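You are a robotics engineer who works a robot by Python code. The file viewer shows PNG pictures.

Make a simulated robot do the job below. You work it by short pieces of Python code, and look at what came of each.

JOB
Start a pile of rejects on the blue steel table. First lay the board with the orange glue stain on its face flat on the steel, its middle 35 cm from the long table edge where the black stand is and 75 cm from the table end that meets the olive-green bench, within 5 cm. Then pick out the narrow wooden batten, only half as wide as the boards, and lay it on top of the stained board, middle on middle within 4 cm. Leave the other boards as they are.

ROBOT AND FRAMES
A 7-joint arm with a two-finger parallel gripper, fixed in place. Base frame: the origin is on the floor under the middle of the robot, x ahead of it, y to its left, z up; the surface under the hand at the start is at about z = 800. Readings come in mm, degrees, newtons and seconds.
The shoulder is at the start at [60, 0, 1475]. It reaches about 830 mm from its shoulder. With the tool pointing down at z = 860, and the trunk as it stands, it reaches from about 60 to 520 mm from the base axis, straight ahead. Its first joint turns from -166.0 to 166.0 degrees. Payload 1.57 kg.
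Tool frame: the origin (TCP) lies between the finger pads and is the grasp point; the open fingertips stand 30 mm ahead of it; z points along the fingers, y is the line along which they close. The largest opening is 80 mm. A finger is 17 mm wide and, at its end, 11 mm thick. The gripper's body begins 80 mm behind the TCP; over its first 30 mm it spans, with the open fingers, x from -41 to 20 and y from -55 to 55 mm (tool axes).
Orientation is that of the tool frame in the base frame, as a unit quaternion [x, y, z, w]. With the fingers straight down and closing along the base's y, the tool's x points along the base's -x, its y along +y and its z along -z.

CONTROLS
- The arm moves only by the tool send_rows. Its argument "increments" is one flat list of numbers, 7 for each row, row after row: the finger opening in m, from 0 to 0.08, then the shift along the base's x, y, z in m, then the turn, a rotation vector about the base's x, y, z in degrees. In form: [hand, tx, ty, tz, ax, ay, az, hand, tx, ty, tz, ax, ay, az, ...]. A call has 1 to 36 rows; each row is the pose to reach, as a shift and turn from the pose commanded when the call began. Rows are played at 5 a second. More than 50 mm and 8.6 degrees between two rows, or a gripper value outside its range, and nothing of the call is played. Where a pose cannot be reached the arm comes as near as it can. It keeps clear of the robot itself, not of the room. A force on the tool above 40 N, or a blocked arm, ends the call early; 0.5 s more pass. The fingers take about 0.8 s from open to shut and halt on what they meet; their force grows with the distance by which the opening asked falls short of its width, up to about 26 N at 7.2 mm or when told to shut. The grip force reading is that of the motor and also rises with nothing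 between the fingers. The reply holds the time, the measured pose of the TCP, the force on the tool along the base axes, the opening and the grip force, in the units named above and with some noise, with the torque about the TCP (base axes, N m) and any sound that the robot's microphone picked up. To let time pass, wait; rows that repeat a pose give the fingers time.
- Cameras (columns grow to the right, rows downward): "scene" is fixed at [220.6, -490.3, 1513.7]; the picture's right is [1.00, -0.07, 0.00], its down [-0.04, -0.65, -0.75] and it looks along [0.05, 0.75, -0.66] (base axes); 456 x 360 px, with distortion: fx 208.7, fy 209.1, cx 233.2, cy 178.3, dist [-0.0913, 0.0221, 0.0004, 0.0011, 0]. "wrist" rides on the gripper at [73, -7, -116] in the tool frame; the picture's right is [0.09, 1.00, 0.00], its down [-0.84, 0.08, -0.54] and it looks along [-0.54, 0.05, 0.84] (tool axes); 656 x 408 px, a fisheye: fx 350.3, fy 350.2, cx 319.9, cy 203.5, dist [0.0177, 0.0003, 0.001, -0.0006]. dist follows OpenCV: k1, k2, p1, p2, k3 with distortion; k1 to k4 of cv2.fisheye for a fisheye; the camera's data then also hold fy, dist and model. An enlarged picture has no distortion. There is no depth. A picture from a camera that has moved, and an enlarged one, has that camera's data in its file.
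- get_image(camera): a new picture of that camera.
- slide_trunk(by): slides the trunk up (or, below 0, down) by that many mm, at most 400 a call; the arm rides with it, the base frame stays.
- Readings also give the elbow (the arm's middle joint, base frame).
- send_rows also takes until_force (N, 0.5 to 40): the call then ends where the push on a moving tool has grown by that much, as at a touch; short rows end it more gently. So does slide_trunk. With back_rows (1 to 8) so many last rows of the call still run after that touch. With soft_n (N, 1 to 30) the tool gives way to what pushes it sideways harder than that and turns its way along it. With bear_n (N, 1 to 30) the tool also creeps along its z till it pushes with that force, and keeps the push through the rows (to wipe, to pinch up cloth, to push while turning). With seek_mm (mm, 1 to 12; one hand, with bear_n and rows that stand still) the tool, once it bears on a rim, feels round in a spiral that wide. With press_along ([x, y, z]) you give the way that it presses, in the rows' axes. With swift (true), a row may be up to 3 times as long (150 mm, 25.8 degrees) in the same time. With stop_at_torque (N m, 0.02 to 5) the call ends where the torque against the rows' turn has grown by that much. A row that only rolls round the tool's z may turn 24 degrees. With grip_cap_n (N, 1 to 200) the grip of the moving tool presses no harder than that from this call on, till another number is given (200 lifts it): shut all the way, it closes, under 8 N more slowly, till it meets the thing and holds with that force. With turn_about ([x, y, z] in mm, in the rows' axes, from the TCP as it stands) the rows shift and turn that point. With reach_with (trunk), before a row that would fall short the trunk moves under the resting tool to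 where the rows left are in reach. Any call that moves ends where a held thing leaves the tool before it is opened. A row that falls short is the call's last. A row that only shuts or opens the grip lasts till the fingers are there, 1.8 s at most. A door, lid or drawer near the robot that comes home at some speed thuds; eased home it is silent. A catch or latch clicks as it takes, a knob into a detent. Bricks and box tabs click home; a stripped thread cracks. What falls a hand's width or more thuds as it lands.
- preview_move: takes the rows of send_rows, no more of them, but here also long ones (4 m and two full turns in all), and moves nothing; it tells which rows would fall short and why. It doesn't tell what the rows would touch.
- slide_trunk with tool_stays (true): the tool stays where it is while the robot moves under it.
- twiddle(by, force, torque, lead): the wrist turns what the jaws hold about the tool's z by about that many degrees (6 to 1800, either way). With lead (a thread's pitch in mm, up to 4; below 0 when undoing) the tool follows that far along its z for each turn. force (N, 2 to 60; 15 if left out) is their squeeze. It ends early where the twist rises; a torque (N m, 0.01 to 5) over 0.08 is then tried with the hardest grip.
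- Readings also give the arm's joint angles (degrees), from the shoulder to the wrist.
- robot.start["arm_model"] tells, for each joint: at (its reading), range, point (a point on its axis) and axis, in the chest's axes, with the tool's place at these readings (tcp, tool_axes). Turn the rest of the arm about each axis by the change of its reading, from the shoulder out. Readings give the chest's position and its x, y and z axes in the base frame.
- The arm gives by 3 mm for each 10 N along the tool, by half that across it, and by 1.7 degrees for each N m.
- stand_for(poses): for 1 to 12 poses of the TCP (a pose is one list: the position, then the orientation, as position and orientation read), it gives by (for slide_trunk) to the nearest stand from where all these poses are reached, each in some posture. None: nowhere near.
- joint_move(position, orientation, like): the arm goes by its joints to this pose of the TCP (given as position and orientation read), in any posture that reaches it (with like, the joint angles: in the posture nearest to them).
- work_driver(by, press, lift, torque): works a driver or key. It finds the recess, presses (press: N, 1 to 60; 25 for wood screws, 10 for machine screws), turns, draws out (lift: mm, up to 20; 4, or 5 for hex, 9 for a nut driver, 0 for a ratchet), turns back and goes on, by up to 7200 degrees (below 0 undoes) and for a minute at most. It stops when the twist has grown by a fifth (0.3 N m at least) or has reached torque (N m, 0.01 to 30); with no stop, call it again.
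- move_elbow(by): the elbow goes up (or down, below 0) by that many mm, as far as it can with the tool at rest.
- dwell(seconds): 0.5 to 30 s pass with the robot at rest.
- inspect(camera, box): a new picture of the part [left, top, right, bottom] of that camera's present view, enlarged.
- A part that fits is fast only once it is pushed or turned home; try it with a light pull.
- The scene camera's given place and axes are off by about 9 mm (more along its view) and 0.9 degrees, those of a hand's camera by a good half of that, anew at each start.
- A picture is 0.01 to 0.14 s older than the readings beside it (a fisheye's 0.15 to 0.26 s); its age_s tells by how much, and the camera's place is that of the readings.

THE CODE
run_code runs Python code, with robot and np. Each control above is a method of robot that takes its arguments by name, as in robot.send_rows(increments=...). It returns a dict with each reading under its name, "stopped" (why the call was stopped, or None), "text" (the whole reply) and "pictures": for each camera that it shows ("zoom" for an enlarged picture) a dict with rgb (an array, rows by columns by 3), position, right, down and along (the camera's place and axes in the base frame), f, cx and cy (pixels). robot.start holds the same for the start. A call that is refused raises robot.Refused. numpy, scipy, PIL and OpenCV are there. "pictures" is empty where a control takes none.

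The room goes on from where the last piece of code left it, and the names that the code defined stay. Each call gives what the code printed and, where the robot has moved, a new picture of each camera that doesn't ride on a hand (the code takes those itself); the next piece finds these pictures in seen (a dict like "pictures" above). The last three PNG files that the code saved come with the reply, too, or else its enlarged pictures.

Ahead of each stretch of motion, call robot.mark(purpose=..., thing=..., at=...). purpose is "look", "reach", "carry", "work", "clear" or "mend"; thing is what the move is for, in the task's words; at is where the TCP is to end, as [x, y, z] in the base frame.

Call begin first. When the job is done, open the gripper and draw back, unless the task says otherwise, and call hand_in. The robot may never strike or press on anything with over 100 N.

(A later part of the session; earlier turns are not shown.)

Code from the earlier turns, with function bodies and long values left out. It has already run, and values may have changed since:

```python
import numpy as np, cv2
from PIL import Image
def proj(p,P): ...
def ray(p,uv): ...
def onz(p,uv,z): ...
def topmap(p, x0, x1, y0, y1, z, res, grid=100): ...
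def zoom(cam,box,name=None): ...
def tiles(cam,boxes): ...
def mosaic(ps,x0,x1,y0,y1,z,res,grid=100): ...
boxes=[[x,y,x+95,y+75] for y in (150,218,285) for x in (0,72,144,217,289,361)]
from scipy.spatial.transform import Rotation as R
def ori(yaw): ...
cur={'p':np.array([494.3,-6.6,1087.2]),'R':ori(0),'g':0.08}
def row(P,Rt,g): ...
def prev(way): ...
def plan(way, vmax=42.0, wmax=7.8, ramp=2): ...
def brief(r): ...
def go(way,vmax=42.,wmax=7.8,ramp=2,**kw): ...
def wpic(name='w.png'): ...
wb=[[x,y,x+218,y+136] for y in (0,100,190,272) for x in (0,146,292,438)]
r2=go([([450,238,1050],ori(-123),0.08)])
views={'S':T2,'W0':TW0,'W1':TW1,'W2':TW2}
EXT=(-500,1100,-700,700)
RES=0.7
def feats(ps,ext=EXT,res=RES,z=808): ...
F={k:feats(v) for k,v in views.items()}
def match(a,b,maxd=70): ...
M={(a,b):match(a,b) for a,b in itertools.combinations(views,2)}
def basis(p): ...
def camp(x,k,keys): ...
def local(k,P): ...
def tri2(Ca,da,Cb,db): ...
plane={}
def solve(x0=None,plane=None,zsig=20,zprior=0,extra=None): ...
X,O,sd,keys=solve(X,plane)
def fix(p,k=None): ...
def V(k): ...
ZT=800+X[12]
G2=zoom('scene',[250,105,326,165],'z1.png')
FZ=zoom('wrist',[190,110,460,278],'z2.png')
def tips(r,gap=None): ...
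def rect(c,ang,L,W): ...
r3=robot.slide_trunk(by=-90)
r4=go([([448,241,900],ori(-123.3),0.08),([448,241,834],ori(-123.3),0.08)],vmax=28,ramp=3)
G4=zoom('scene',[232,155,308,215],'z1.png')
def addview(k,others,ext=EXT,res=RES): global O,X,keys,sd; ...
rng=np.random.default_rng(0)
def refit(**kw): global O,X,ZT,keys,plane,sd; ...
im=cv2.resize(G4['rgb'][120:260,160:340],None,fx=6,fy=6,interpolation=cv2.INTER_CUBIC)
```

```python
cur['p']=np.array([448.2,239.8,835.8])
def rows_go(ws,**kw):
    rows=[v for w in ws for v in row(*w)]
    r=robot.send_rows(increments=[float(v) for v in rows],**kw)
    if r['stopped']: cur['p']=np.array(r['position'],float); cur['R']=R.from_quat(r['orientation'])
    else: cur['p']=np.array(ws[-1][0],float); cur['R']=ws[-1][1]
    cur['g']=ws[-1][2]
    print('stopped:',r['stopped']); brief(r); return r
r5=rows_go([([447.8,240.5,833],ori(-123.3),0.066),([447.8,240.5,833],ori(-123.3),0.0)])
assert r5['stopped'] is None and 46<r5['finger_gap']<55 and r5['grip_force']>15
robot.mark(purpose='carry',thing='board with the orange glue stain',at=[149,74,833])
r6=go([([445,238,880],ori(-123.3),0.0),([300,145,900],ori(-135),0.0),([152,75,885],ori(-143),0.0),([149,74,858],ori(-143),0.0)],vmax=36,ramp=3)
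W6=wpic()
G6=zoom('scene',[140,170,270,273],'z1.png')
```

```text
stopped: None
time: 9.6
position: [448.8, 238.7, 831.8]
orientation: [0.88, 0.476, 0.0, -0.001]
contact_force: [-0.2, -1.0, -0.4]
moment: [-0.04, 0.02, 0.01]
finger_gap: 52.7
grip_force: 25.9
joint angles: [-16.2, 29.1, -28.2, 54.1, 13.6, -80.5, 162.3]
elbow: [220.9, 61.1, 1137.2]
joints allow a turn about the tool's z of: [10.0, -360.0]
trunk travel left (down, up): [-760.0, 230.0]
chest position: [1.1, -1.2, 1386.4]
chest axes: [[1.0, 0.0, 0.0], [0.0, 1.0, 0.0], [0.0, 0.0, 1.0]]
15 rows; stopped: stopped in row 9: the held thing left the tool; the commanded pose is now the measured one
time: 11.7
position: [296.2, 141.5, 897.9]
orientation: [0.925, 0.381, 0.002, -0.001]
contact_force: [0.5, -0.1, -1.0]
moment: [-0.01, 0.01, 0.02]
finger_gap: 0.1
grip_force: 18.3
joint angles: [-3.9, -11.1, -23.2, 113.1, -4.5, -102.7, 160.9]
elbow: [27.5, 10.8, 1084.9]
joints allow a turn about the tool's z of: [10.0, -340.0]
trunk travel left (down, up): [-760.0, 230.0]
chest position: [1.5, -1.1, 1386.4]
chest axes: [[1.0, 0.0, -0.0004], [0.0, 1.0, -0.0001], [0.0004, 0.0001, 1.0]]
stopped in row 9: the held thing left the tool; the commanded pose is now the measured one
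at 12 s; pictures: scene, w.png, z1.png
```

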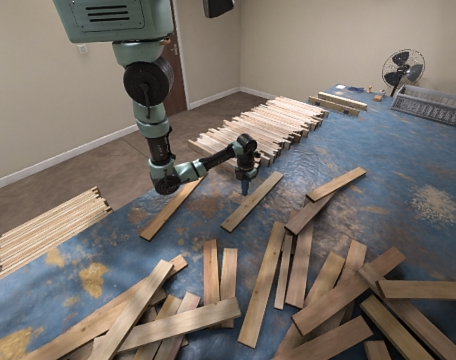

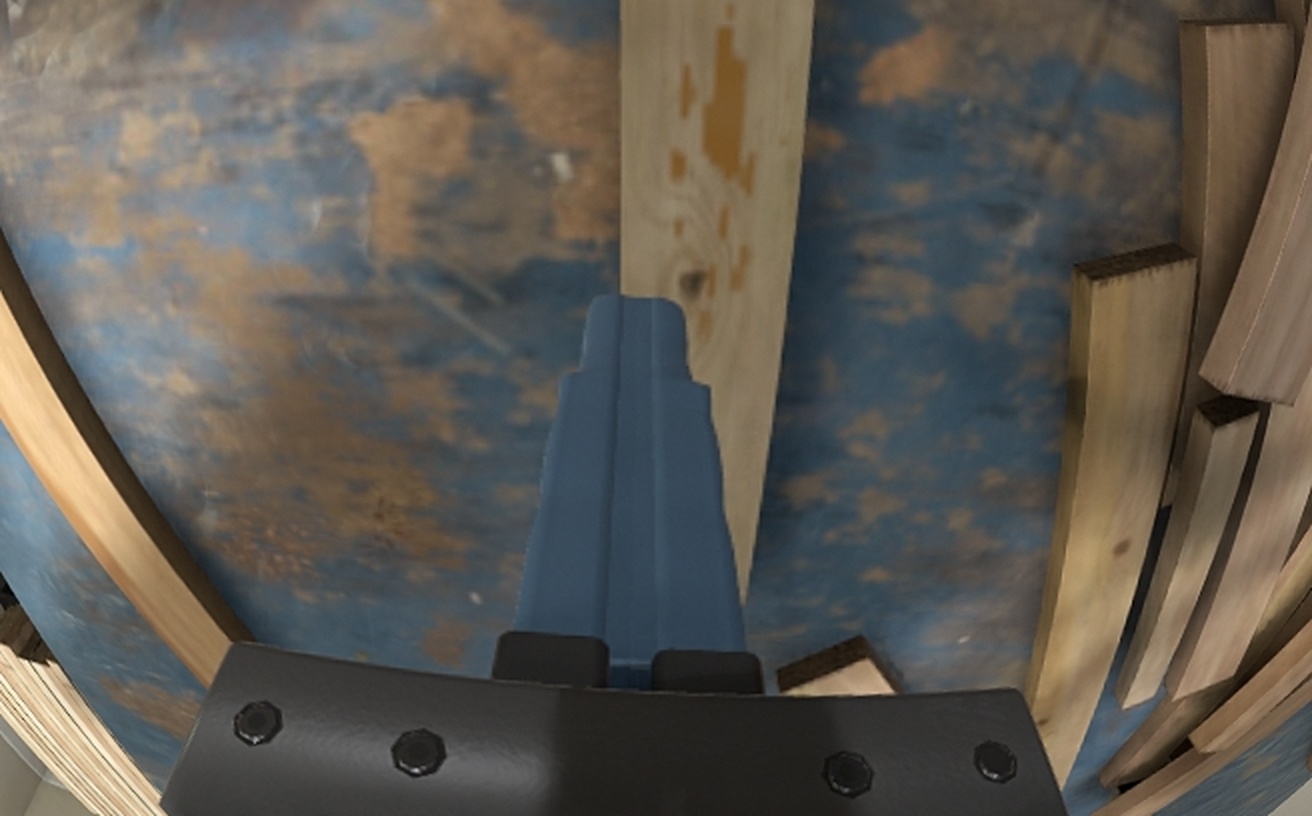

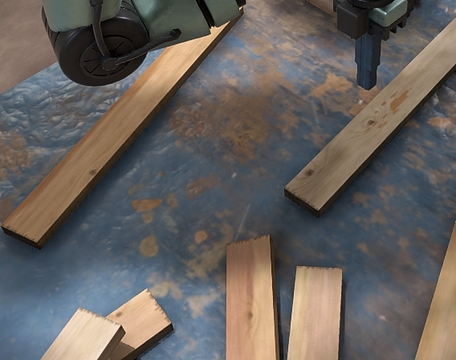

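```python
T6=[fix(p,'S') for p in tiles('scene',boxes+[[x,95,x+95,170] for x in (120,200,280)])]
TW6=tiles('wrist',wb)
a=mosaic(V('S'),-200,750,-400,550,816,1.25,100); b=mosaic(T6,-200,750,-400,550,816,1.25,100)
Image.fromarray(np.hstack([a,b])).save('t.png')
Image.fromarray(np.hstack([mosaic(T6,170,570,-30,400,816,0.5,50),mosaic([fix(p) for p in TW6],170,570,-30,400,816,0.5,50)])).save('t2.png')
FZ6=zoom('wrist',[265,130,374,239],'z1.png')
```

```text
at 12 s; pictures: t.png, t2.png, z1.png
```

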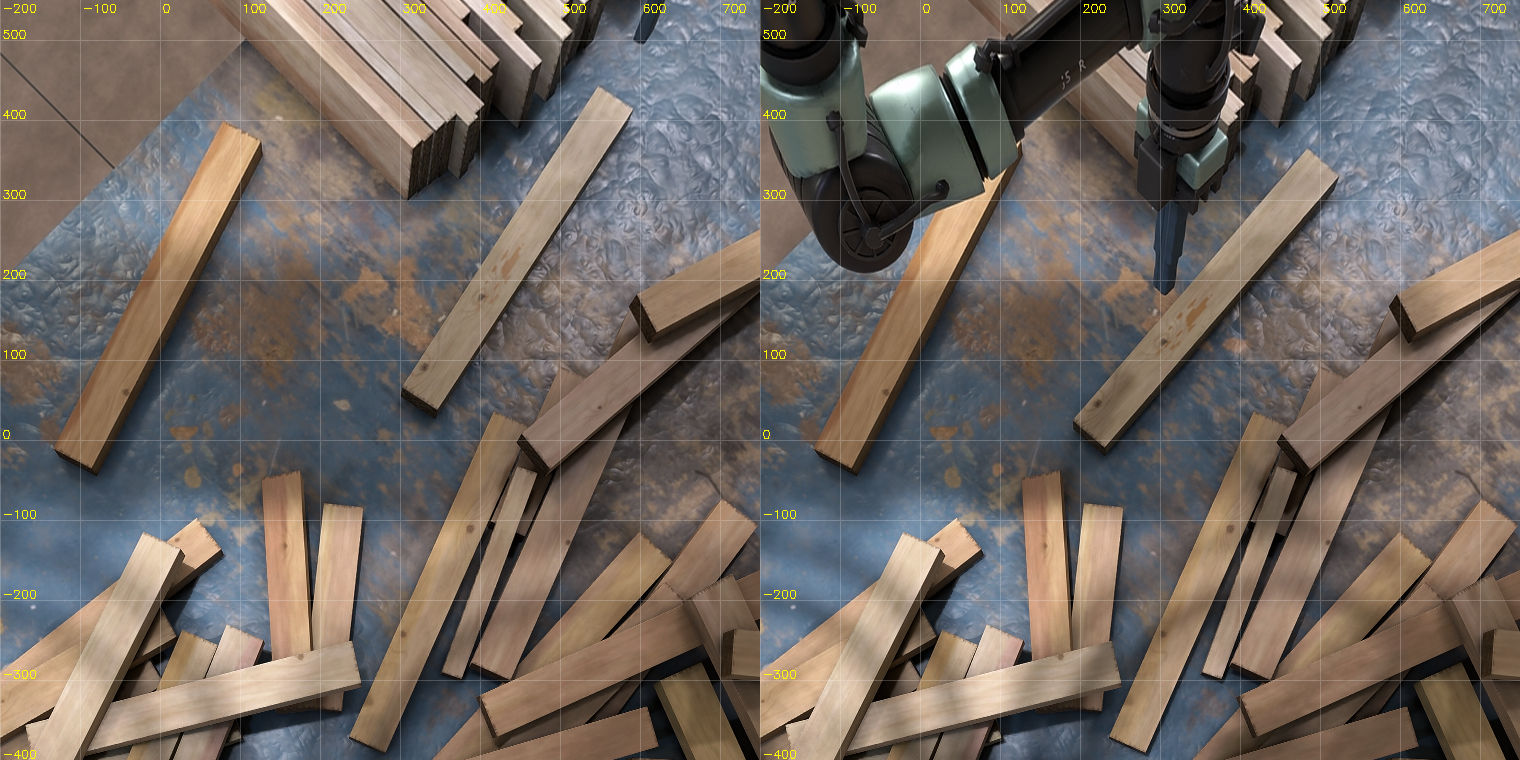

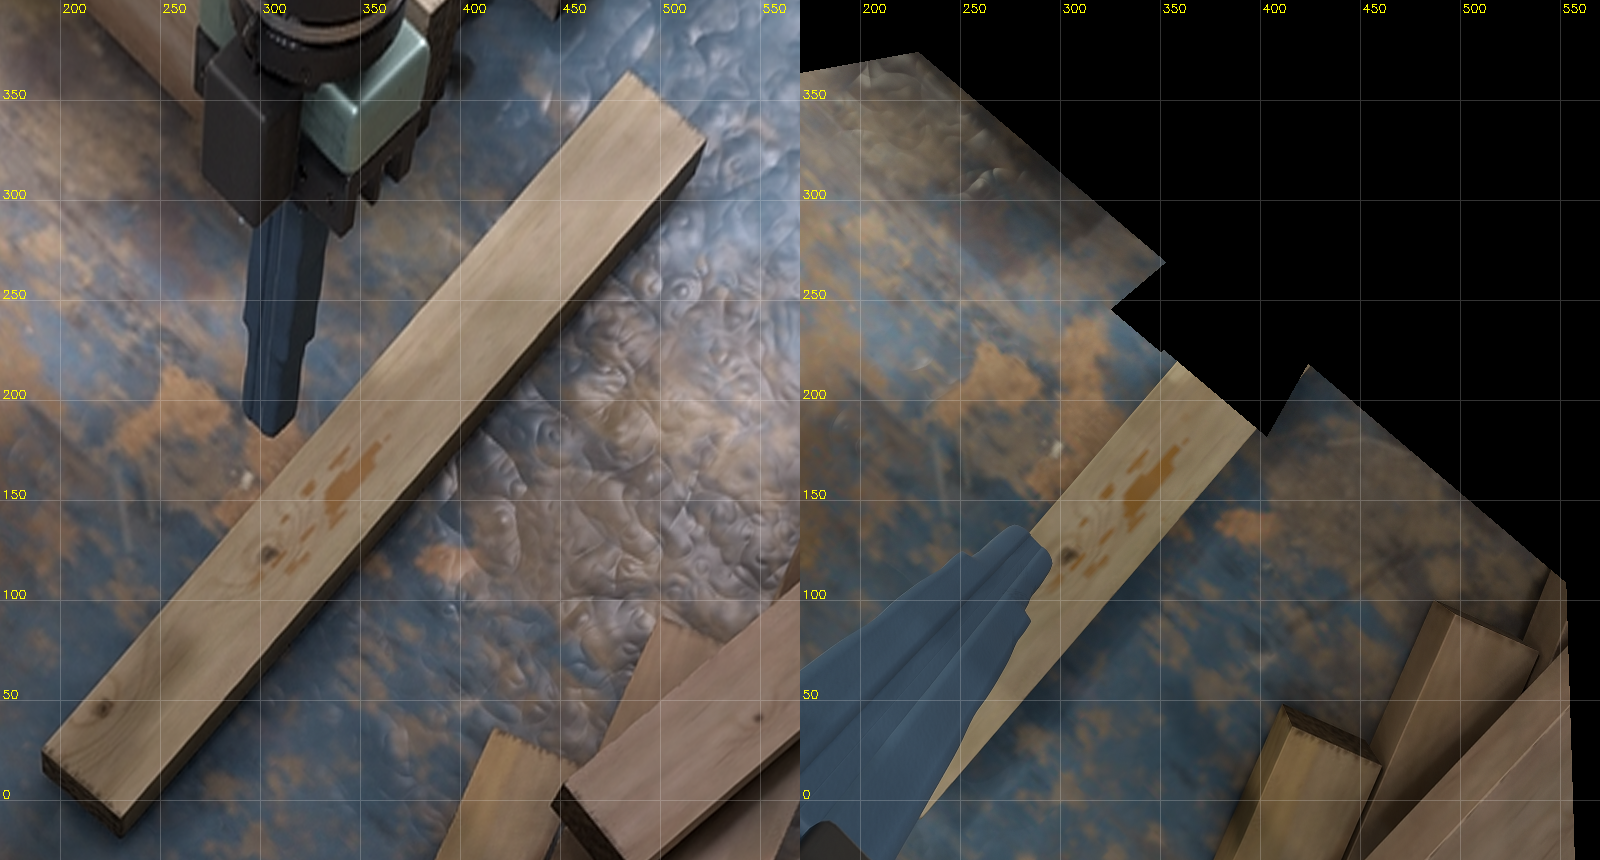

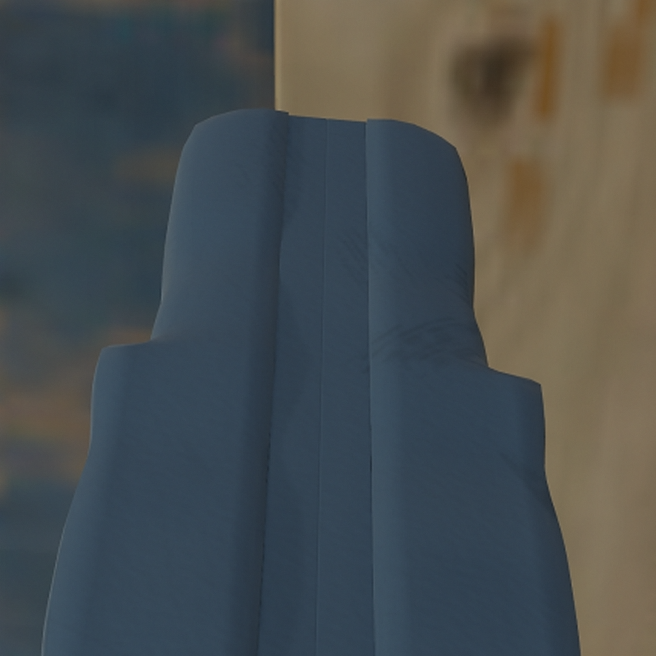

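```python
robot.mark(purpose='mend',thing='board with the orange glue stain',at=[357,177,831])
cur['g']=0.08
r7=go([([350,173,888],ori(-131),0.08),([357.3,177.3,862],ori(-130.7),0.08),([357.3,177.3,831.5],ori(-130.7),0.08)],vmax=18,ramp=2)
W7=wpic()
G7=zoom('scene',[215,165,291,225],'z1.png')
```

```text
9 rows; stopped: None
time: 14.0
position: [357.4, 177.3, 831.6]
orientation: [0.909, 0.418, -0.004, 0.003]
contact_force: [-0.6, -0.2, -0.3]
moment: [-0.03, -0.02, -0.04]
finger_gap: 79.6
grip_force: 0.0
joint angles: [-6.3, 3.6, -26.3, 86.6, 1.4, -90.3, 163.2]
elbow: [103.7, 18.2, 1087.4]
joints allow a turn about the tool's z of: [10.0, -330.0]
trunk travel left (down, up): [-760.0, 230.0]
chest position: [1.1, -1.2, 1386.4]
chest axes: [[1.0, 0.0, 0.0], [0.0, 1.0, 0.0], [0.0, 0.0, 1.0]]
at 14 s; pictures: scene, w.png, z1.png
```

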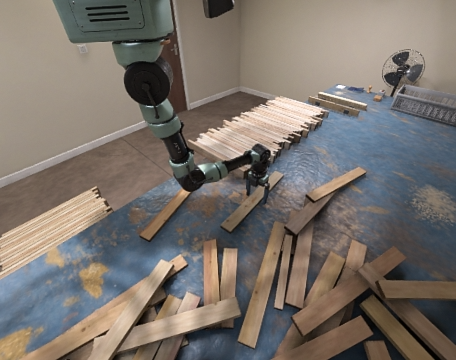

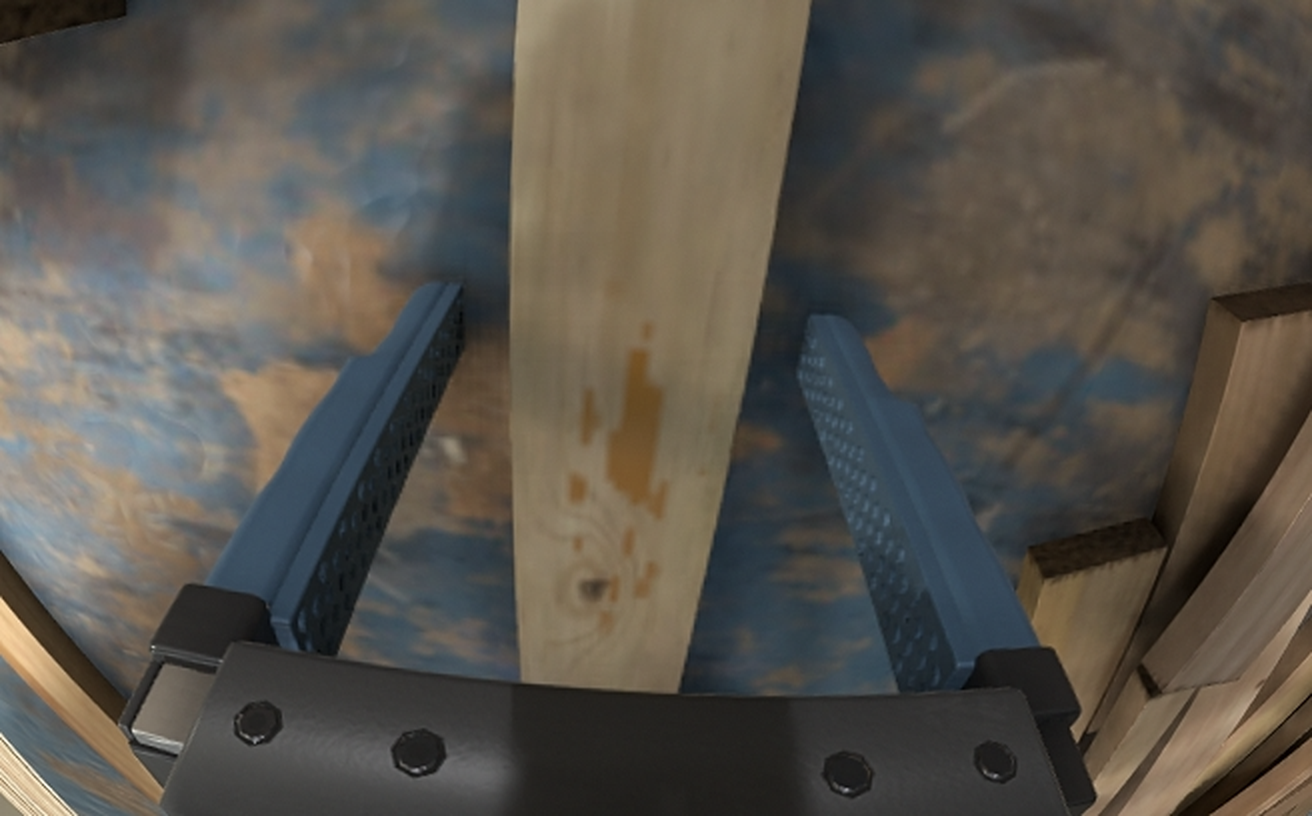

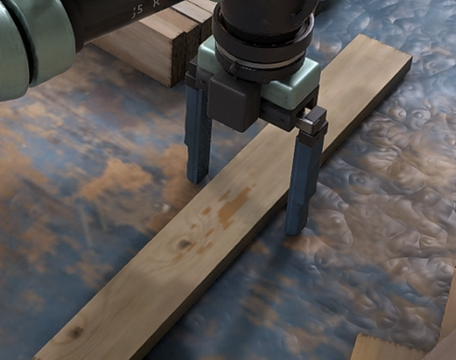

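```python
r8=rows_go([([357.3,177.3,831.5],ori(-130.7),0.0)])
W8=wpic(None)
assert r8['stopped'] is None and 46<r8['finger_gap']<55 and r8['grip_force']>15
robot.mark(purpose='carry',thing='board with the orange glue stain',at=[149,74,831])
r9=go([([355,177,854],ori(-130.7),0.0)],vmax=9,ramp=2)
W9=wpic(None)
Image.fromarray(np.hstack([W8['rgb'],W9['rgb']])).save('w.png')
G9=zoom('scene',[210,162,295,232]); Image.fromarray(G9['rgb']).resize((912,720),Image.LANCZOS).save('z1.png')
```

```text
stopped: None
time: 15.0
position: [357.3, 177.3, 831.6]
orientation: [0.908, 0.418, -0.003, 0.003]
contact_force: [0.0, -0.2, 0.1]
mean force: [-0.14, 0.07, -0.31]
moment: [0.03, -0.02, 0.01]
finger_gap: 52.6
grip_force: 26.4
joint angles: [-6.3, 3.6, -26.3, 86.6, 1.4, -90.3, 163.1]
elbow: [103.7, 18.2, 1087.4]
joints allow a turn about the tool's z of: [10.0, -330.0]
trunk travel left (down, up): [-760.0, 230.0]
chest position: [1.1, -1.2, 1386.4]
chest axes: [[1.0, 0.0, 0.0], [0.0, 1.0, 0.0], [0.0, 0.0, 1.0]]
5 rows; stopped: None
time: 16.4
position: [356.0, 176.9, 854.1]
orientation: [0.909, 0.418, -0.003, 0.003]
contact_force: [0.3, 0.0, -1.4]
moment: [0.0, 0.04, 0.0]
finger_gap: 52.6
grip_force: 25.8
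joint angles: [-6.2, 3.2, -26.1, 91.2, 1.2, -94.4, 163.0]
elbow: [102.9, 18.3, 1086.3]
joints allow a turn about the tool's z of: [10.0, -330.0]
trunk travel left (down, up): [-760.0, 230.0]
chest position: [1.2, -1.1, 1386.4]
chest axes: [[1.0, 0.0, -0.0001], [0.0, 1.0, -0.0001], [0.0001, 0.0001, 1.0]]
at 16 s; pictures: scene, w.png, z1.png
```

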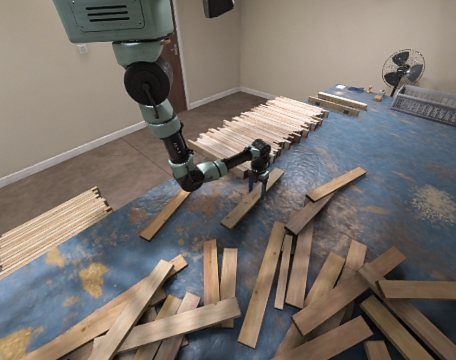

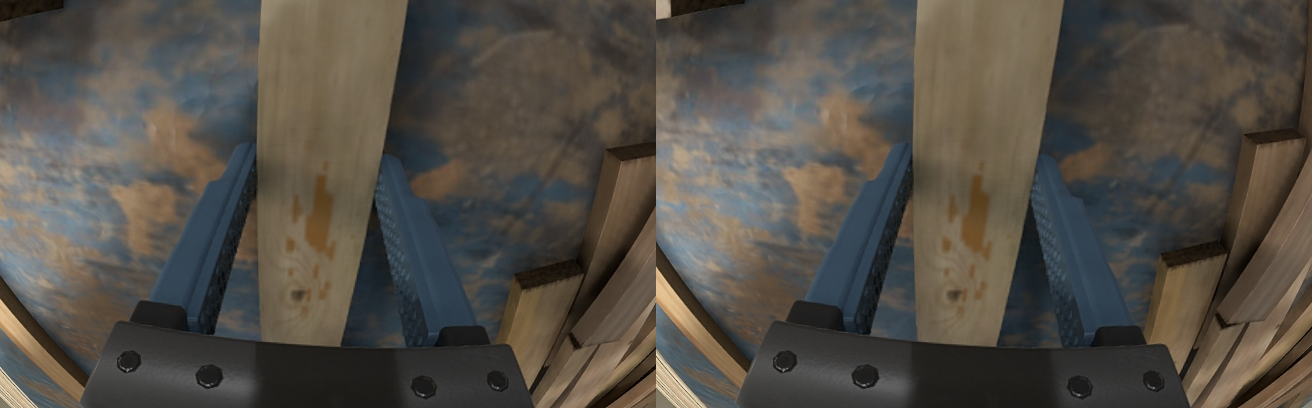

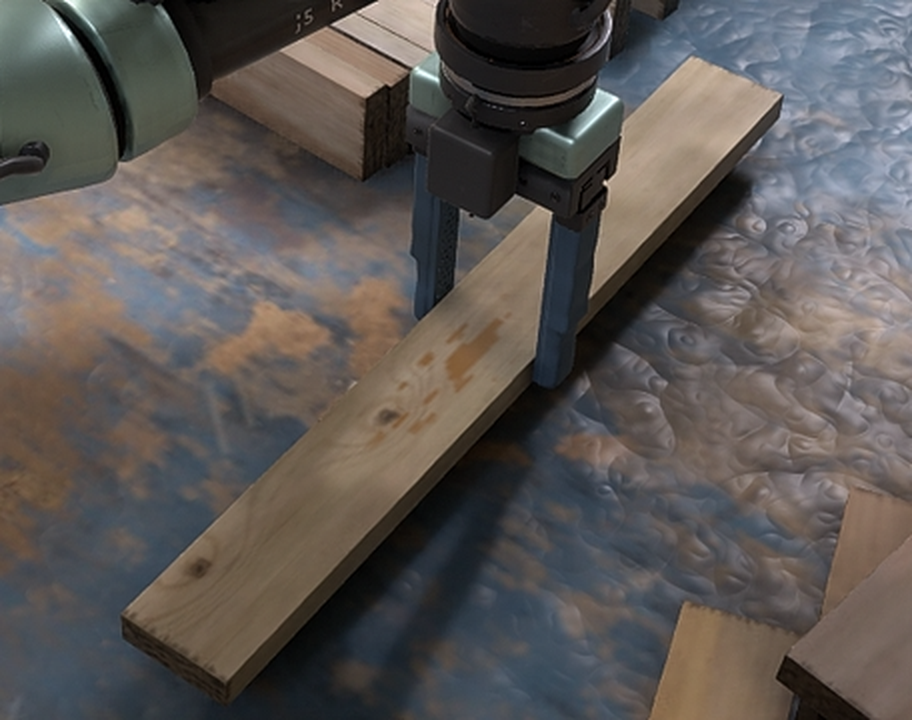

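```python
r10=go([([290,160,858],ori(-139.5),0.0),([215,120,858],ori(-143),0.0),([152,76,852],ori(-143),0.0),([149,74,838],ori(-143),0.0)],vmax=18,wmax=3,ramp=3)
if r10['stopped'] is None:
    r11=go([([149,74,830.5],ori(-143),0.0)],vmax=3,ramp=0,until_force=4)
W11=wpic()
G11=zoom('scene',[150,185,260,272]); Image.fromarray(G11['rgb']).resize((912,720),Image.LANCZOS).save('z1.png')
```

```text
17 rows; stopped: None
time: 20.1
position: [151.7, 75.3, 837.6]
orientation: [0.948, 0.319, -0.002, 0.0]
contact_force: [0.4, -0.4, -3.0]
moment: [0.01, 0.0, 0.02]
finger_gap: 52.6
grip_force: 25.8
joint angles: [3.9, -45.1, -15.5, 122.1, -11.2, -78.6, 152.3]
elbow: [-128.2, 20.0, 1154.4]
joints allow a turn about the tool's z of: [80.0, -360.0]
trunk travel left (down, up): [-760.0, 230.0]
chest position: [1.1, -1.2, 1386.4]
chest axes: [[1.0, 0.0, 0.0], [0.0, 1.0, 0.0], [0.0, 0.0, 1.0]]
3 rows; stopped: stopped in row 3: the force on the tool changed by as much as was asked; the commanded pose now lies on the row's line, as far along as the tool got
time: 21.5
position: [151.0, 73.6, 832.1]
orientation: [0.948, 0.319, -0.004, 0.0]
contact_force: [0.4, 0.4, -2.7]
moment: [-0.01, -0.03, -0.04]
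finger_gap: 52.6
grip_force: 26.2
joint angles: [4.2, -44.8, -15.5, 120.8, -11.2, -77.7, 152.2]
elbow: [-128.5, 20.0, 1153.6]
joints allow a turn about the tool's z of: [80.0, -360.0]
trunk travel left (down, up): [-760.0, 230.0]
chest position: [1.0, -1.2, 1386.4]
chest axes: [[1.0, 0.0, 0.0], [0.0, 1.0, 0.0], [0.0, 0.0, 1.0]]
stopped in row 3: the force on the tool changed by as much as was asked; the commanded pose now lies on the row's line, as far along as the tool got
at 21 s; pictures: scene, w.png, z1.png
```

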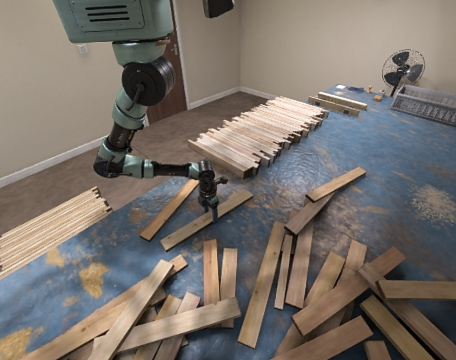

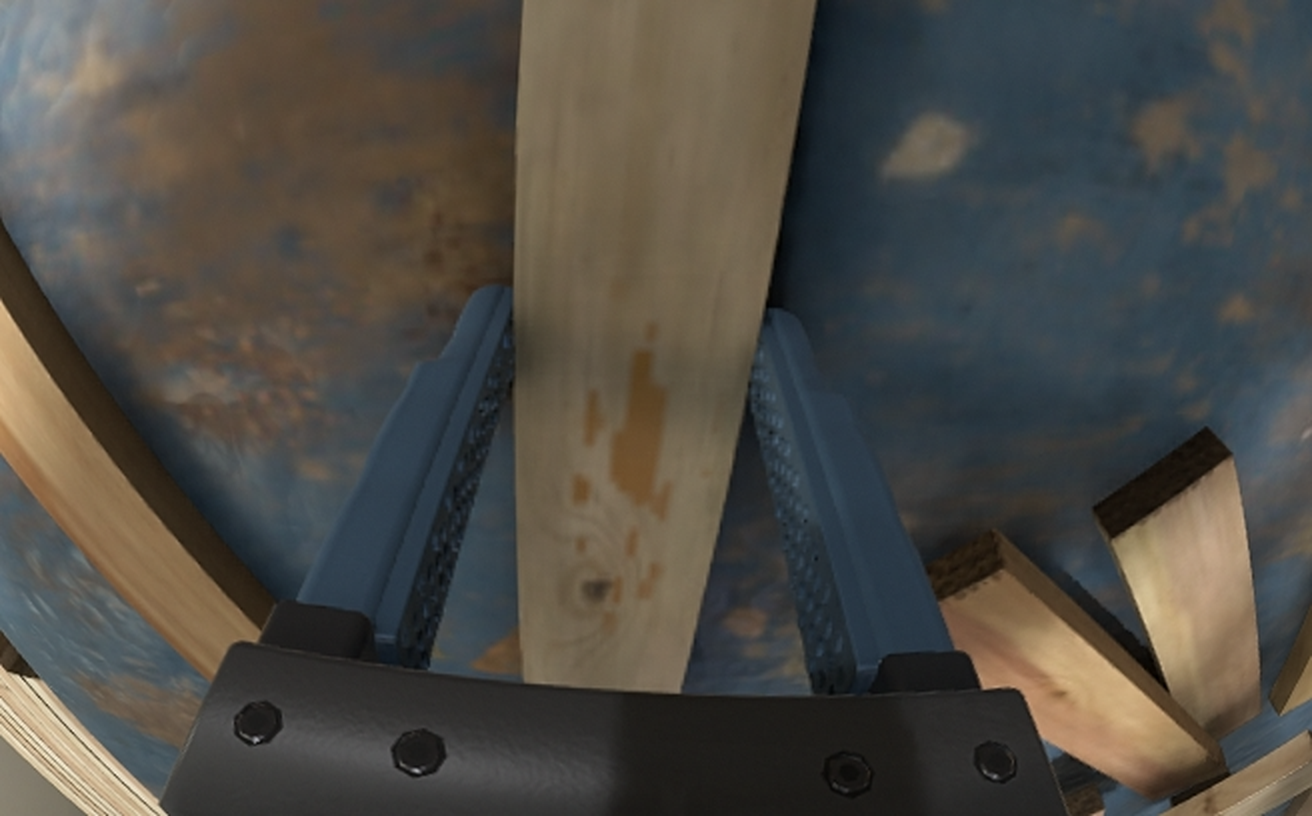

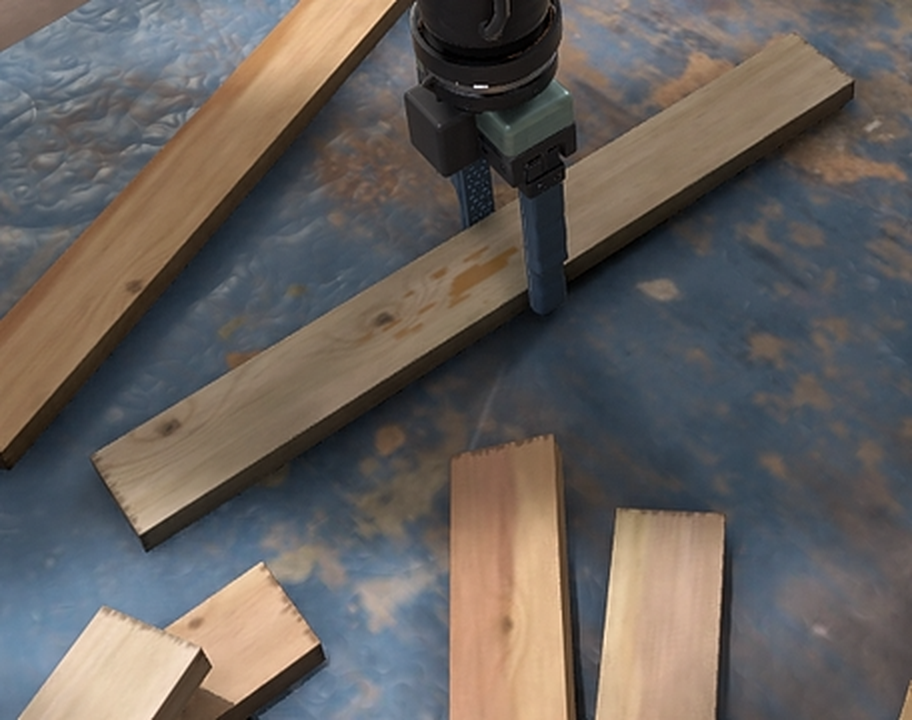

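```python
SB=[fix(p,'S') for p in tiles('scene',[[245,218,321,278],[240,262,316,322]])]
def strip(ps,c,ang,z,slope=0,hl=170,hw=70,res=0.35):
    # picture up = along the batten (+), right = across
    u=np.array([np.cos(np.radians(ang)),np.sin(np.radians(ang)),slope]); n=np.array([u[1],-u[0],0])
    A,Bq=np.meshgrid(np.arange(-hw,hw,res),np.arange(hl,-hl,-res))
    P=np.array([c[0],c[1],z])+A[...,None]*n+Bq[...,None]*u
    acc=np.zeros(A.shape+(3,)); ws=np.zeros(A.shape)
    for p in ps:
        uv=np.nan_to_num(proj(p,P),nan=-10).astype(np.float32); h,w=p['rgb'].shape[:2]
        wt=np.clip(np.minimum(np.minimum(uv[...,0],w-1-uv[...,0]),np.minimum(uv[...,1],h-1-uv[...,1])),0,30)
        acc+=cv2.remap(p['rgb'],uv[...,0],uv[...,1],cv2.INTER_CUBIC)*wt[...,None]; ws+=wt
    im=(255*((acc/np.maximum(ws,1e-6)[...,None]).clip(0,255)/255)**0.7).astype(np.uint8)
    return im,P
ims=[strip(ps,(409,-170),70,824) for ps in (SB,V('W0'),V('W1'),[fix(p) for p in TW6])]
Image.fromarray(np.hstack([i for i,_ in ims])).save('t.png')
Pall=np.concatenate([P[abs(e)<0.8] for P,e,D in O.values()])
u=np.array([np.cos(np.radians(70)),np.sin(np.radians(70))]); n=np.array([u[1],-u[0]])
t=np.c_[(Pall[:,:2]-[409,-170])@u,(Pall[:,:2]-[409,-170])@n,Pall[:,2]]
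t=t[(abs(t[:,0])<170)&(abs(t[:,1])<85)]; print(t[np.argsort(t[:,1])].round(1))
```

```text
[[ 157.   -83.2  799.8]
 [ 156.9  -83.2  799.7]
 [ 156.9  -83.   799.8]
 [  68.   -82.1  800.3]
 [ 169.5  -81.8  800.2]
 [ 169.3  -81.8  799.9]
 [ 147.2  -81.1  800.3]
 [ 163.7  -78.9  800.2]
 [ 163.7  -78.9  800.1]
 [ 163.7  -78.9  800. ]
 [ 163.7  -78.8  800.1]
 [ 138.8  -76.6  800.1]
 [ 138.9  -76.5  800.3]
 [  66.6  -75.6  800.5]
 [ 120.8  -74.5  800.2]
 [ 120.8  -74.4  800.3]
 [ 147.6  -72.1  799.9]
 [ 147.6  -72.   799.6]
 [ 147.7  -71.8  799.9]
 [ -20.9  -71.8  816. ]
 [ 164.6  -70.9  800.5]
 [ 164.2  -70.8  799.6]
 [ 141.2  -70.5  799.9]
 [ 141.3  -69.9  800.6]
 [ -48.6  -65.2  816. ]
 [ 164.7  -58.6  816.3]
 [ 164.8  -58.6  816.1]
 [ 164.8  -58.6  816.5]
 [ 123.5  -57.7  816.6]
 [ 154.5  -53.3  815.3]
 [  56.6  -52.9  816.3]
 [  30.9  -52.   816.1]
 [  64.2  -51.5  816.4]
 [  67.   -50.6  815.9]
 [ 169.   -49.2  815. ]
 [  18.8  -47.5  816.7]
 [  18.6  -47.5  816.6]
 [  15.3  -46.8  816. ]
 [ -42.9  -46.6  816.3]
 [  60.9  -46.4  816. ]
 [  -4.1  -45.4  815.9]
 [  37.8  -44.3  816.1]
 [  17.7  -43.8  816.2]
 [ -21.4  -43.2  815.7]
 [  25.7  -42.3  816.2]
 [ 143.4  -41.4  816.8]
 [  39.2  -40.6  815. ]
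 [ -22.9  -40.6  815.9]
 [  27.1  -40.5  816.1]
 [  61.3  -40.3  816. ]
 [ -18.6  -40.2  816.6]
 [  -3.5  -39.2  815.8]
 [ 120.6  -39.2  816.3]
 [  25.7  -37.9  815.6]
 [  26.3  -37.9  816.1]
 [  77.   -37.8  816.9]
 [  75.9  -37.8  815.8]
 [ -38.   -37.8  816.2]
 [ -21.6  -36.8  816.1]
 [ -52.9  -36.2  816.2]
 [  32.7  -36.1  816. ]
 [  23.7  -35.4  815.8]
 [ 102.9  -35.2  815.7]
 [  26.8  -35.1  815.4]
 [  68.1  -34.4  815.8]
 [  69.2  -34.3  816.8]
 [  78.9  -33.6  816.3]
 [  97.2  -32.4  814.8]
 [ 106.5  -32.3  816.7]
 [  73.7  -32.3  816.3]
 [ 106.1  -32.2  816.3]
 [ -76.3  -29.1  800.2]
 [ -15.9  -20.4  807. ]
 [ 162.4  -15.9  848.5]
 [ -95.5  -14.2  800.2]
 [ -95.5  -14.2  800.3]
 [-157.2   -9.8  799.6]
 [ 124.8   -7.7  836.8]
 [   5.2   -6.9  827.6]
 [-115.    -6.   817.9]
 [ 125.7   -5.7  836.9]
 [ 125.8   -5.6  837.3]
 [ 153.5   -5.4  848. ]
 [ -78.7   -4.8  820.6]
 [-165.    -3.1  799.9]
 [ 124.8    0.1  836.9]
 [ 124.8    0.1  836.9]
 [ -37.1    1.6  823.8]
 [   4.     1.6  828. ]
 [  -8.     2.3  825.3]
 [ 114.8    2.4  837.5]
 [ 123.7    2.5  837.1]
 [  90.7    3.2  834.2]
 [  97.9    4.8  835.2]
 [  73.9    5.5  832.7]
 [ 121.9    5.6  836.7]
 [ 124.1    5.7  836.7]
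 [ -66.     6.8  822.7]
 [ -66.7    7.1  821.4]
 [   4.5    7.2  827.4]
 [   4.2    7.4  826.5]
 [ -10.3    9.5  826.5]
 [ -96.9   25.2  831.4]
 [ -13.9   28.7  829.1]
 [ -12.7   28.8  829.9]
 [  -7.5   28.9  830.3]
 [  35.6   29.1  826.1]
 [  -8.7   31.3  830. ]
 [  39.2   32.2  827.4]
 [ 167.6   32.5  844.4]
 [ -65.4   36.   830. ]
 [ -83.7   36.8  831.4]
 [ -69.    39.2  831. ]
 [ 104.9   39.9  831.7]
 [ -14.3   40.3  829.1]
 [ -15.1   40.7  827.4]
 [ -73.4   42.3  831. ]
 [  -9.9   42.9  829.2]
 [  -0.8   43.5  827.5]
 [ 115.6   43.5  825. ]
 [ -95.9   44.9  831.1]
 [ -10.7   45.3  828.2]
 [   7.1   46.3  829.9]
 [ -15.1   49.2  829.9]
 [  24.1   49.2  827.9]
 [  31.    49.3  828. ]
 [  -5.9   50.4  828.3]
 [ -89.    51.6  833.2]
 [ -28.5   52.9  830. ]
 [ -30.1   53.4  828.5]
 [ -29.7   53.5  827.6]
 [  40.8   54.1  826.8]
 [ -69.2   54.8  832.7]
 [   0.    56.2  827.3]
 [  -2.8   59.7  828.1]
 [ 136.2   60.4  824.6]
 [  -0.5   62.6  827.9]
 [ 118.6   63.   824.6]
 [   9.2   63.4  828.3]
 [  19.    64.1  828.1]
 [  18.9   64.3  827.7]
 [ -18.6   64.4  443.4]
 [  23.    64.8  826.9]
 [  47.1   65.7  827.3]
 [  13.6   66.3  828.1]
 [  13.2   66.6  827.1]
 [ -57.2   68.   830.5]
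 [  54.7   68.3  826.6]
 [   9.5   69.8  828.4]
 [  18.3   71.9  828.2]
 [  18.    72.   827.9]
 [  18.1   72.   827.7]
 [  14.9   72.5  828. ]
 [  53.9   73.9  826.7]
 [ 136.4   74.1  824.3]
 [ 121.6   74.3  825.1]
 [  41.8   75.4  539.4]
 [ 149.5   76.9  824.3]
 [-139.3   84.6  856.1]]
at 21 s; pictures: t.png
```

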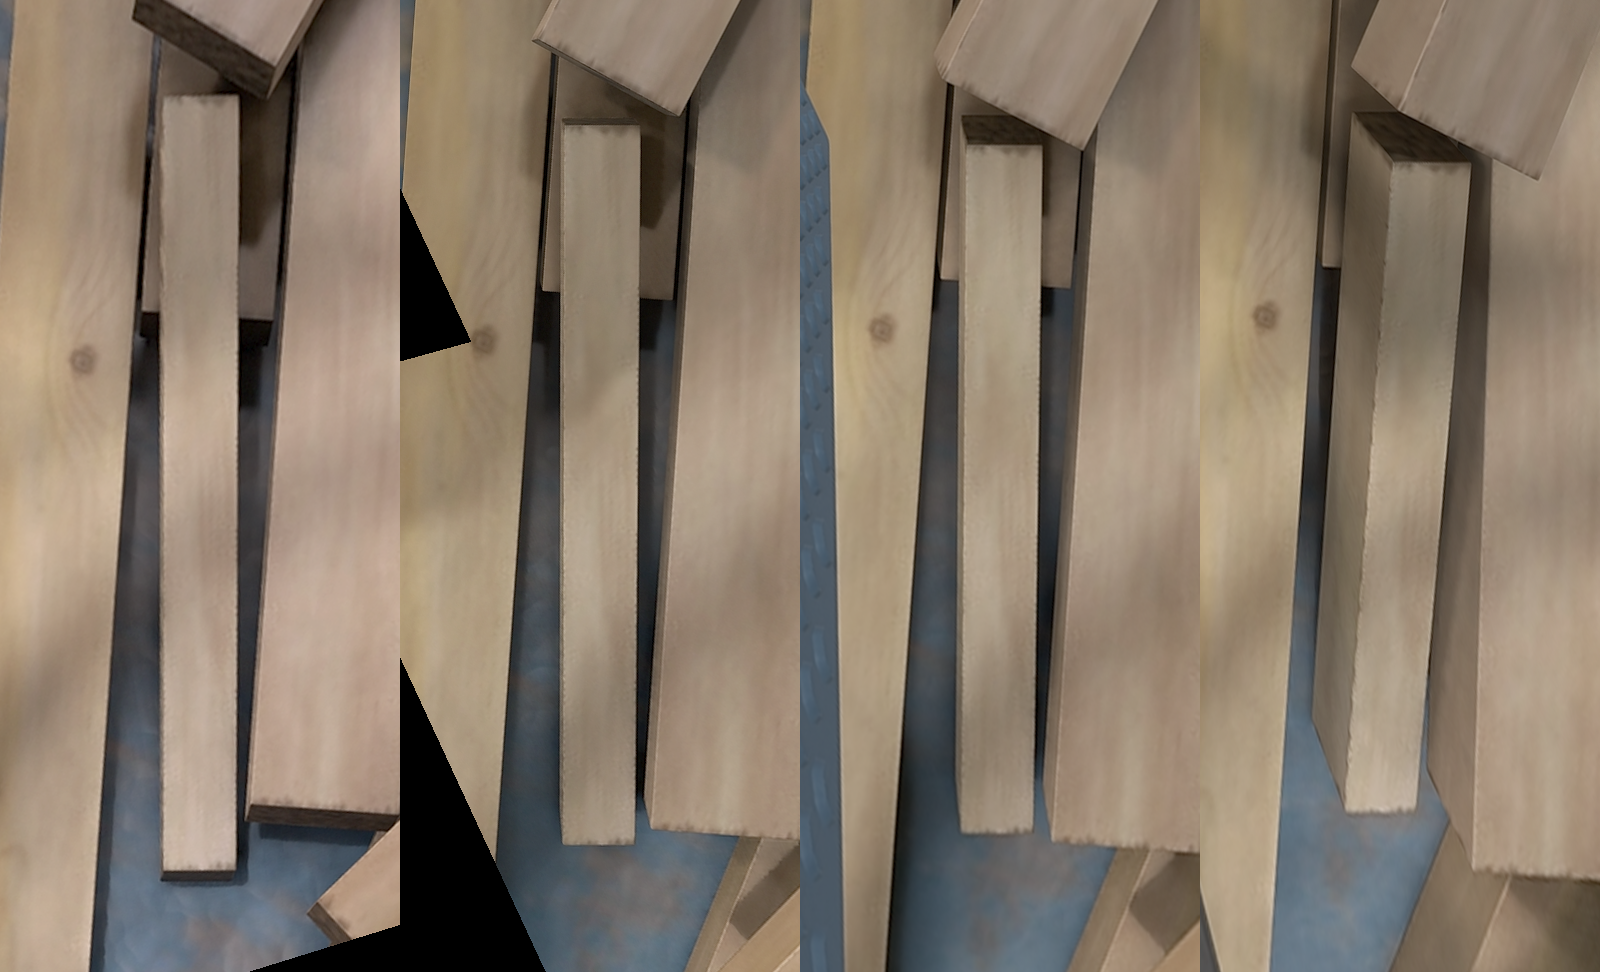

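```python
ang=70.0; sl=np.degrees(np.arctan(0.081))
u3=np.array([np.cos(np.radians(ang)),np.sin(np.radians(ang)),0]); n3=np.array([u3[1],-u3[0],0])
Rb=R.from_rotvec(n3*sl,degrees=True)*ori(ang-180); print(Rb.as_matrix())
zt=Rb.apply([0,0,1]); assert Rb.apply([1,0,0])[2]>0
SG=62
top=np.array([409,-170,826.8])+u3*SG+[0,0,0.081*SG]
Pg=top+(13.5-30)*zt-1.3*n3; Ph=Pg-32*zt; print(Pg,Ph)
robot.mark(purpose='clear',thing='board with the orange glue stain',at=[151,74,875])
r12=rows_go([(cur['p'],cur['R'],0.068)])
robot.mark(purpose='reach',thing='narrow wooden batten',at=[float(v) for v in Pg])
way=[([153,72,872],ori(-143),0.068),([200,38,905],ori(-137),0.062),([385,-88,912],ori(-113),0.032),(Ph-14*zt,Rb,0.032),(Ph,Rb,0.032)]
r13=go(way,vmax=36,ramp=3)
TW13=[zoom('wrist',[230,80,400,250],'z1.png'),zoom('wrist',[200,0,440,240]),zoom('wrist',[200,120,440,360])]
W13=wpic()
```

```text
[[ 0.34  0.94  0.03]
 [ 0.94 -0.34  0.08]
 [ 0.08  0.   -1.  ]]
[ 428.53 -112.55  848.27] [ 427.64 -114.97  880.16]
stopped: None
time: 22.0
position: [151.2, 73.6, 832.0]
orientation: [0.948, 0.319, -0.004, 0.0]
contact_force: [-0.2, -0.1, -0.2]
mean force: [-0.06, 0.14, -0.49]
moment: [0.0, -0.01, 0.04]
finger_gap: 67.6
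grip_force: 0.1
joint angles: [4.2, -44.7, -15.5, 120.7, -11.2, -77.7, 152.2]
elbow: [-128.5, 20.0, 1153.6]
joints allow a turn about the tool's z of: [80.0, -360.0]
trunk travel left (down, up): [-760.0, 230.0]
chest position: [1.1, -1.2, 1386.4]
chest axes: [[1.0, 0.0, 0.0], [0.0, 1.0, 0.0], [0.0, 0.0, 1.0]]
15 rows; stopped: None
time: 25.4
position: [426.9, -114.1, 878.5]
orientation: [0.819, 0.572, 0.036, -0.023]
contact_force: [0.5, -0.6, 0.3]
moment: [-0.02, 0.03, -0.01]
finger_gap: 32.0
grip_force: 0.1
joint angles: [9.9, 10.1, 11.9, 87.4, 2.8, -97.2, 89.0]
elbow: [136.1, -18.4, 1095.7]
joints allow a turn about the tool's z of: [80.0, -260.0]
trunk travel left (down, up): [-760.0, 230.0]
chest position: [0.8, 0.1, 1385.4]
chest axes: [[1.0, 0.0, 0.0001], [0.0, 1.0, 0.0], [-0.0001, 0.0, 1.0]]
at 25 s; pictures: scene, z1.png, w.png
```

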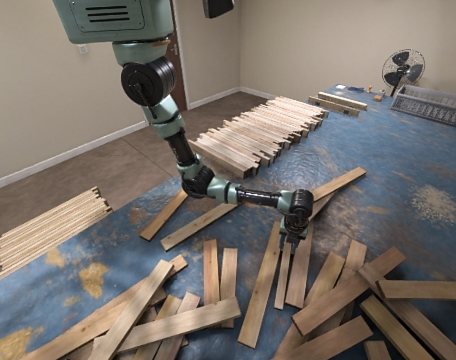

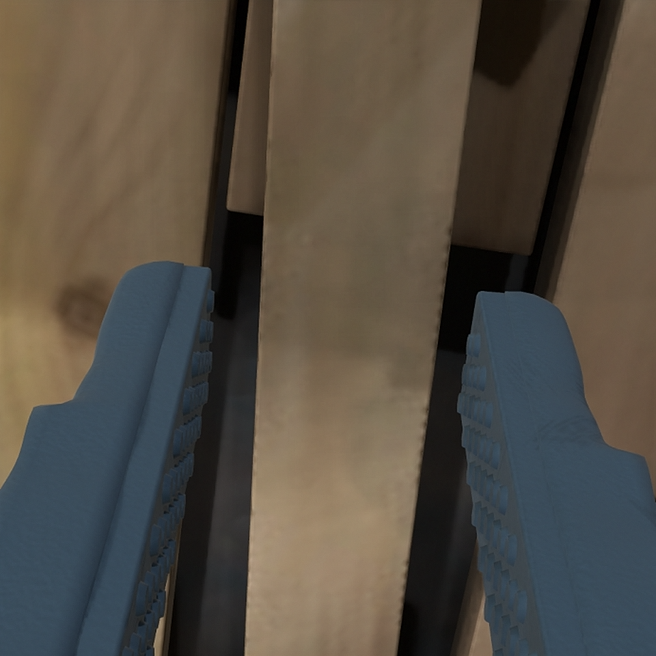

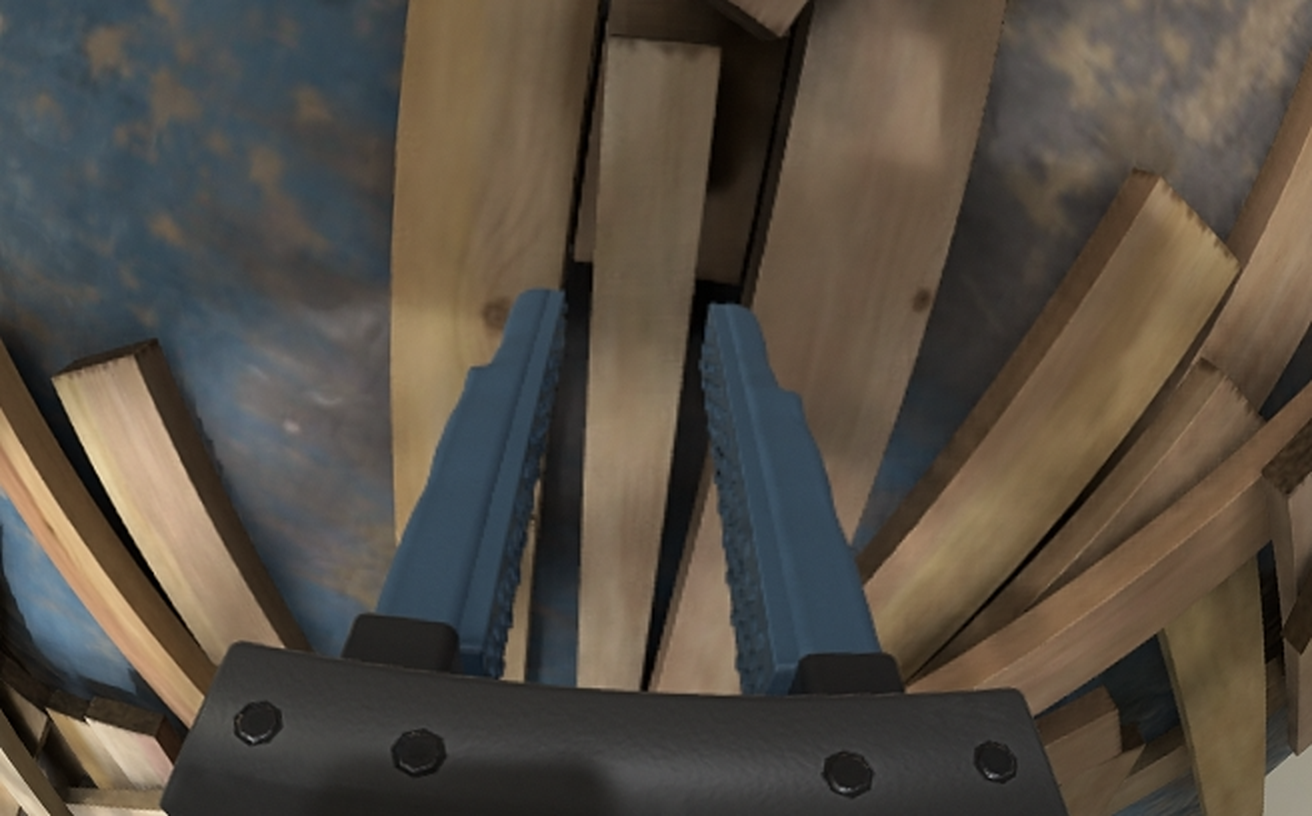

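```python
def tool_pts(p,r,uv,zt_):
    Rt=R.from_quat(r['orientation']); C=Rt.inv().apply(p['position']-np.array(r['position'])); d=Rt.inv().apply(ray(p,uv))
    return C+d*((zt_-C[2])/d[:,2])[:,None]
p=fix(TW13[0]); Rt=R.from_quat(r13['orientation'])
print('fingers',tool_pts(p,r13,[[122,278],[210,267],[478,292],[563,315]],29.5))
zb=Rt.inv().apply(top-np.array(r13['position'])); print('top',zb)
print('batten L',tool_pts(p,r13,[[273,5],[264,215],[256,400],[246,650]],zb[2]))
print('batten R',tool_pts(p,r13,[[480,5],[450,240],[430,400],[398,650]],zb[2]))
print('nbr',Rt.inv().apply(onz(p,[[622,5],[553,300]],826.5)-r13['position']))
print('end',tool_pts(fix(W13),r13,[[303,19],[360,23]],zb[2]))
print('cmd vs meas',Rt.inv().apply(np.array(r13['position'])-cur['p']),(Rt*cur['R'].inv()).as_rotvec(degrees=True))
```

```text
fingers [[  5.89 -27.08  29.5 ]
 [  8.35 -16.11  29.5 ]
 [  7.93  17.64  29.5 ]
 [  5.72  28.87  29.5 ]]
top [-0.64  2.13 46.8 ]
batten L [[ 36.44 -10.71  46.8 ]
 [  8.93 -10.46  46.8 ]
 [-20.01 -10.21  46.8 ]
 [-68.61  -9.66  46.8 ]]
batten R [[ 38.67  14.92  46.8 ]
 [  7.56  15.2   46.8 ]
 [-17.72  15.5   46.8 ]
 [-66.28  15.94  46.8 ]]
nbr [[38.39 34.39 55.6 ]
 [-2.47 31.95 52.09]]
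end [[ 64.71 -11.43  46.8 ]
 [ 65.32  14.24  46.8 ]]
cmd vs meas [ 0.42 -1.01  1.7 ] [ 0.18 -0.28 -0.15]
at 25 s; pictures: none, as the robot has not moved
```

```python
Pg2=cur['p']+30.5*zt+0.4*n3
r14=go([(Pg2,Rb,0.032)],vmax=5,ramp=0,until_force=5)
W14=wpic(None)
assert r14['position'][2]<850.5
r15=rows_go([(cur['p'],cur['R'],0.0)])
W15=wpic(None)
assert r15['stopped'] is None and 21<r15['finger_gap']<28
robot.mark(purpose='carry',thing='narrow wooden batten',at=[200,111,848])
r16=go([(cur['p']+[0,0,32]-2*u3,ori(-110),0.0)],vmax=10,ramp=2) if False else go([(cur['p']+[0,0,34]-2*u3,R.from_rotvec(n3*1.5,degrees=True)*ori(-110),0.0)],vmax=10,ramp=2)
W16=wpic(None)
Image.fromarray(np.vstack([np.hstack([W14['rgb'],W15['rgb']]),np.hstack([W16['rgb'],W13['rgb']])])).save('w.png')
G16=zoom('scene',[235,220,345,310]); Image.fromarray(G16['rgb']).resize((912,720),Image.LANCZOS).save('z1.png')
```

```text
7 rows; stopped: stopped in row 6: the force on the tool changed by as much as was asked; the commanded pose now lies on the row's line, as far along as the tool got
time: 27.2
position: [427.4, -112.6, 860.6]
orientation: [0.819, 0.572, 0.036, -0.023]
contact_force: [-0.2, -1.3, 0.7]
moment: [0.03, 0.01, 0.0]
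finger_gap: 32.0
grip_force: 0.0
joint angles: [9.8, 10.1, 11.9, 84.1, 2.8, -93.8, 88.9]
elbow: [136.1, -18.4, 1095.7]
joints allow a turn about the tool's z of: [80.0, -260.0]
trunk travel left (down, up): [-760.0, 230.0]
chest position: [0.7, 0.1, 1385.4]
chest axes: [[1.0, 0.0, 0.0002], [0.0, 1.0, 0.0], [-0.0002, 0.0, 1.0]]
stopped in row 6: the force on the tool changed by as much as was asked; the commanded pose now lies on the row's line, as far along as the tool got
Traceback (most recent call last):
  File "code26", line 5, in <module>
    assert r14['position'][2]<850.5
           ^^^^^^^^^^^^^^^^^^^^^^^^
AssertionError
at 27 s; pictures: scene
```

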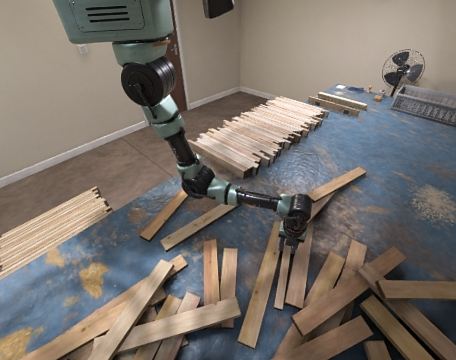

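```python
Z14=zoom('wrist',[230,80,400,250])
g=lambda a:(255*(a/255.)**0.65).astype(np.uint8)
Image.fromarray(g(np.hstack([TW13[0]['rgb'],Z14['rgb']]))).save('z1.png')
Image.fromarray(g(np.hstack([W13['rgb'],W14['rgb']]))).save('w.png')
G14=zoom('scene',[252,225,328,285]); Image.fromarray(g(G14['rgb'][60:260,80:330])).resize((1250,1000),Image.LANCZOS).save('z2.png')
```

```text
at 27 s; pictures: z1.png, w.png, z2.png
```

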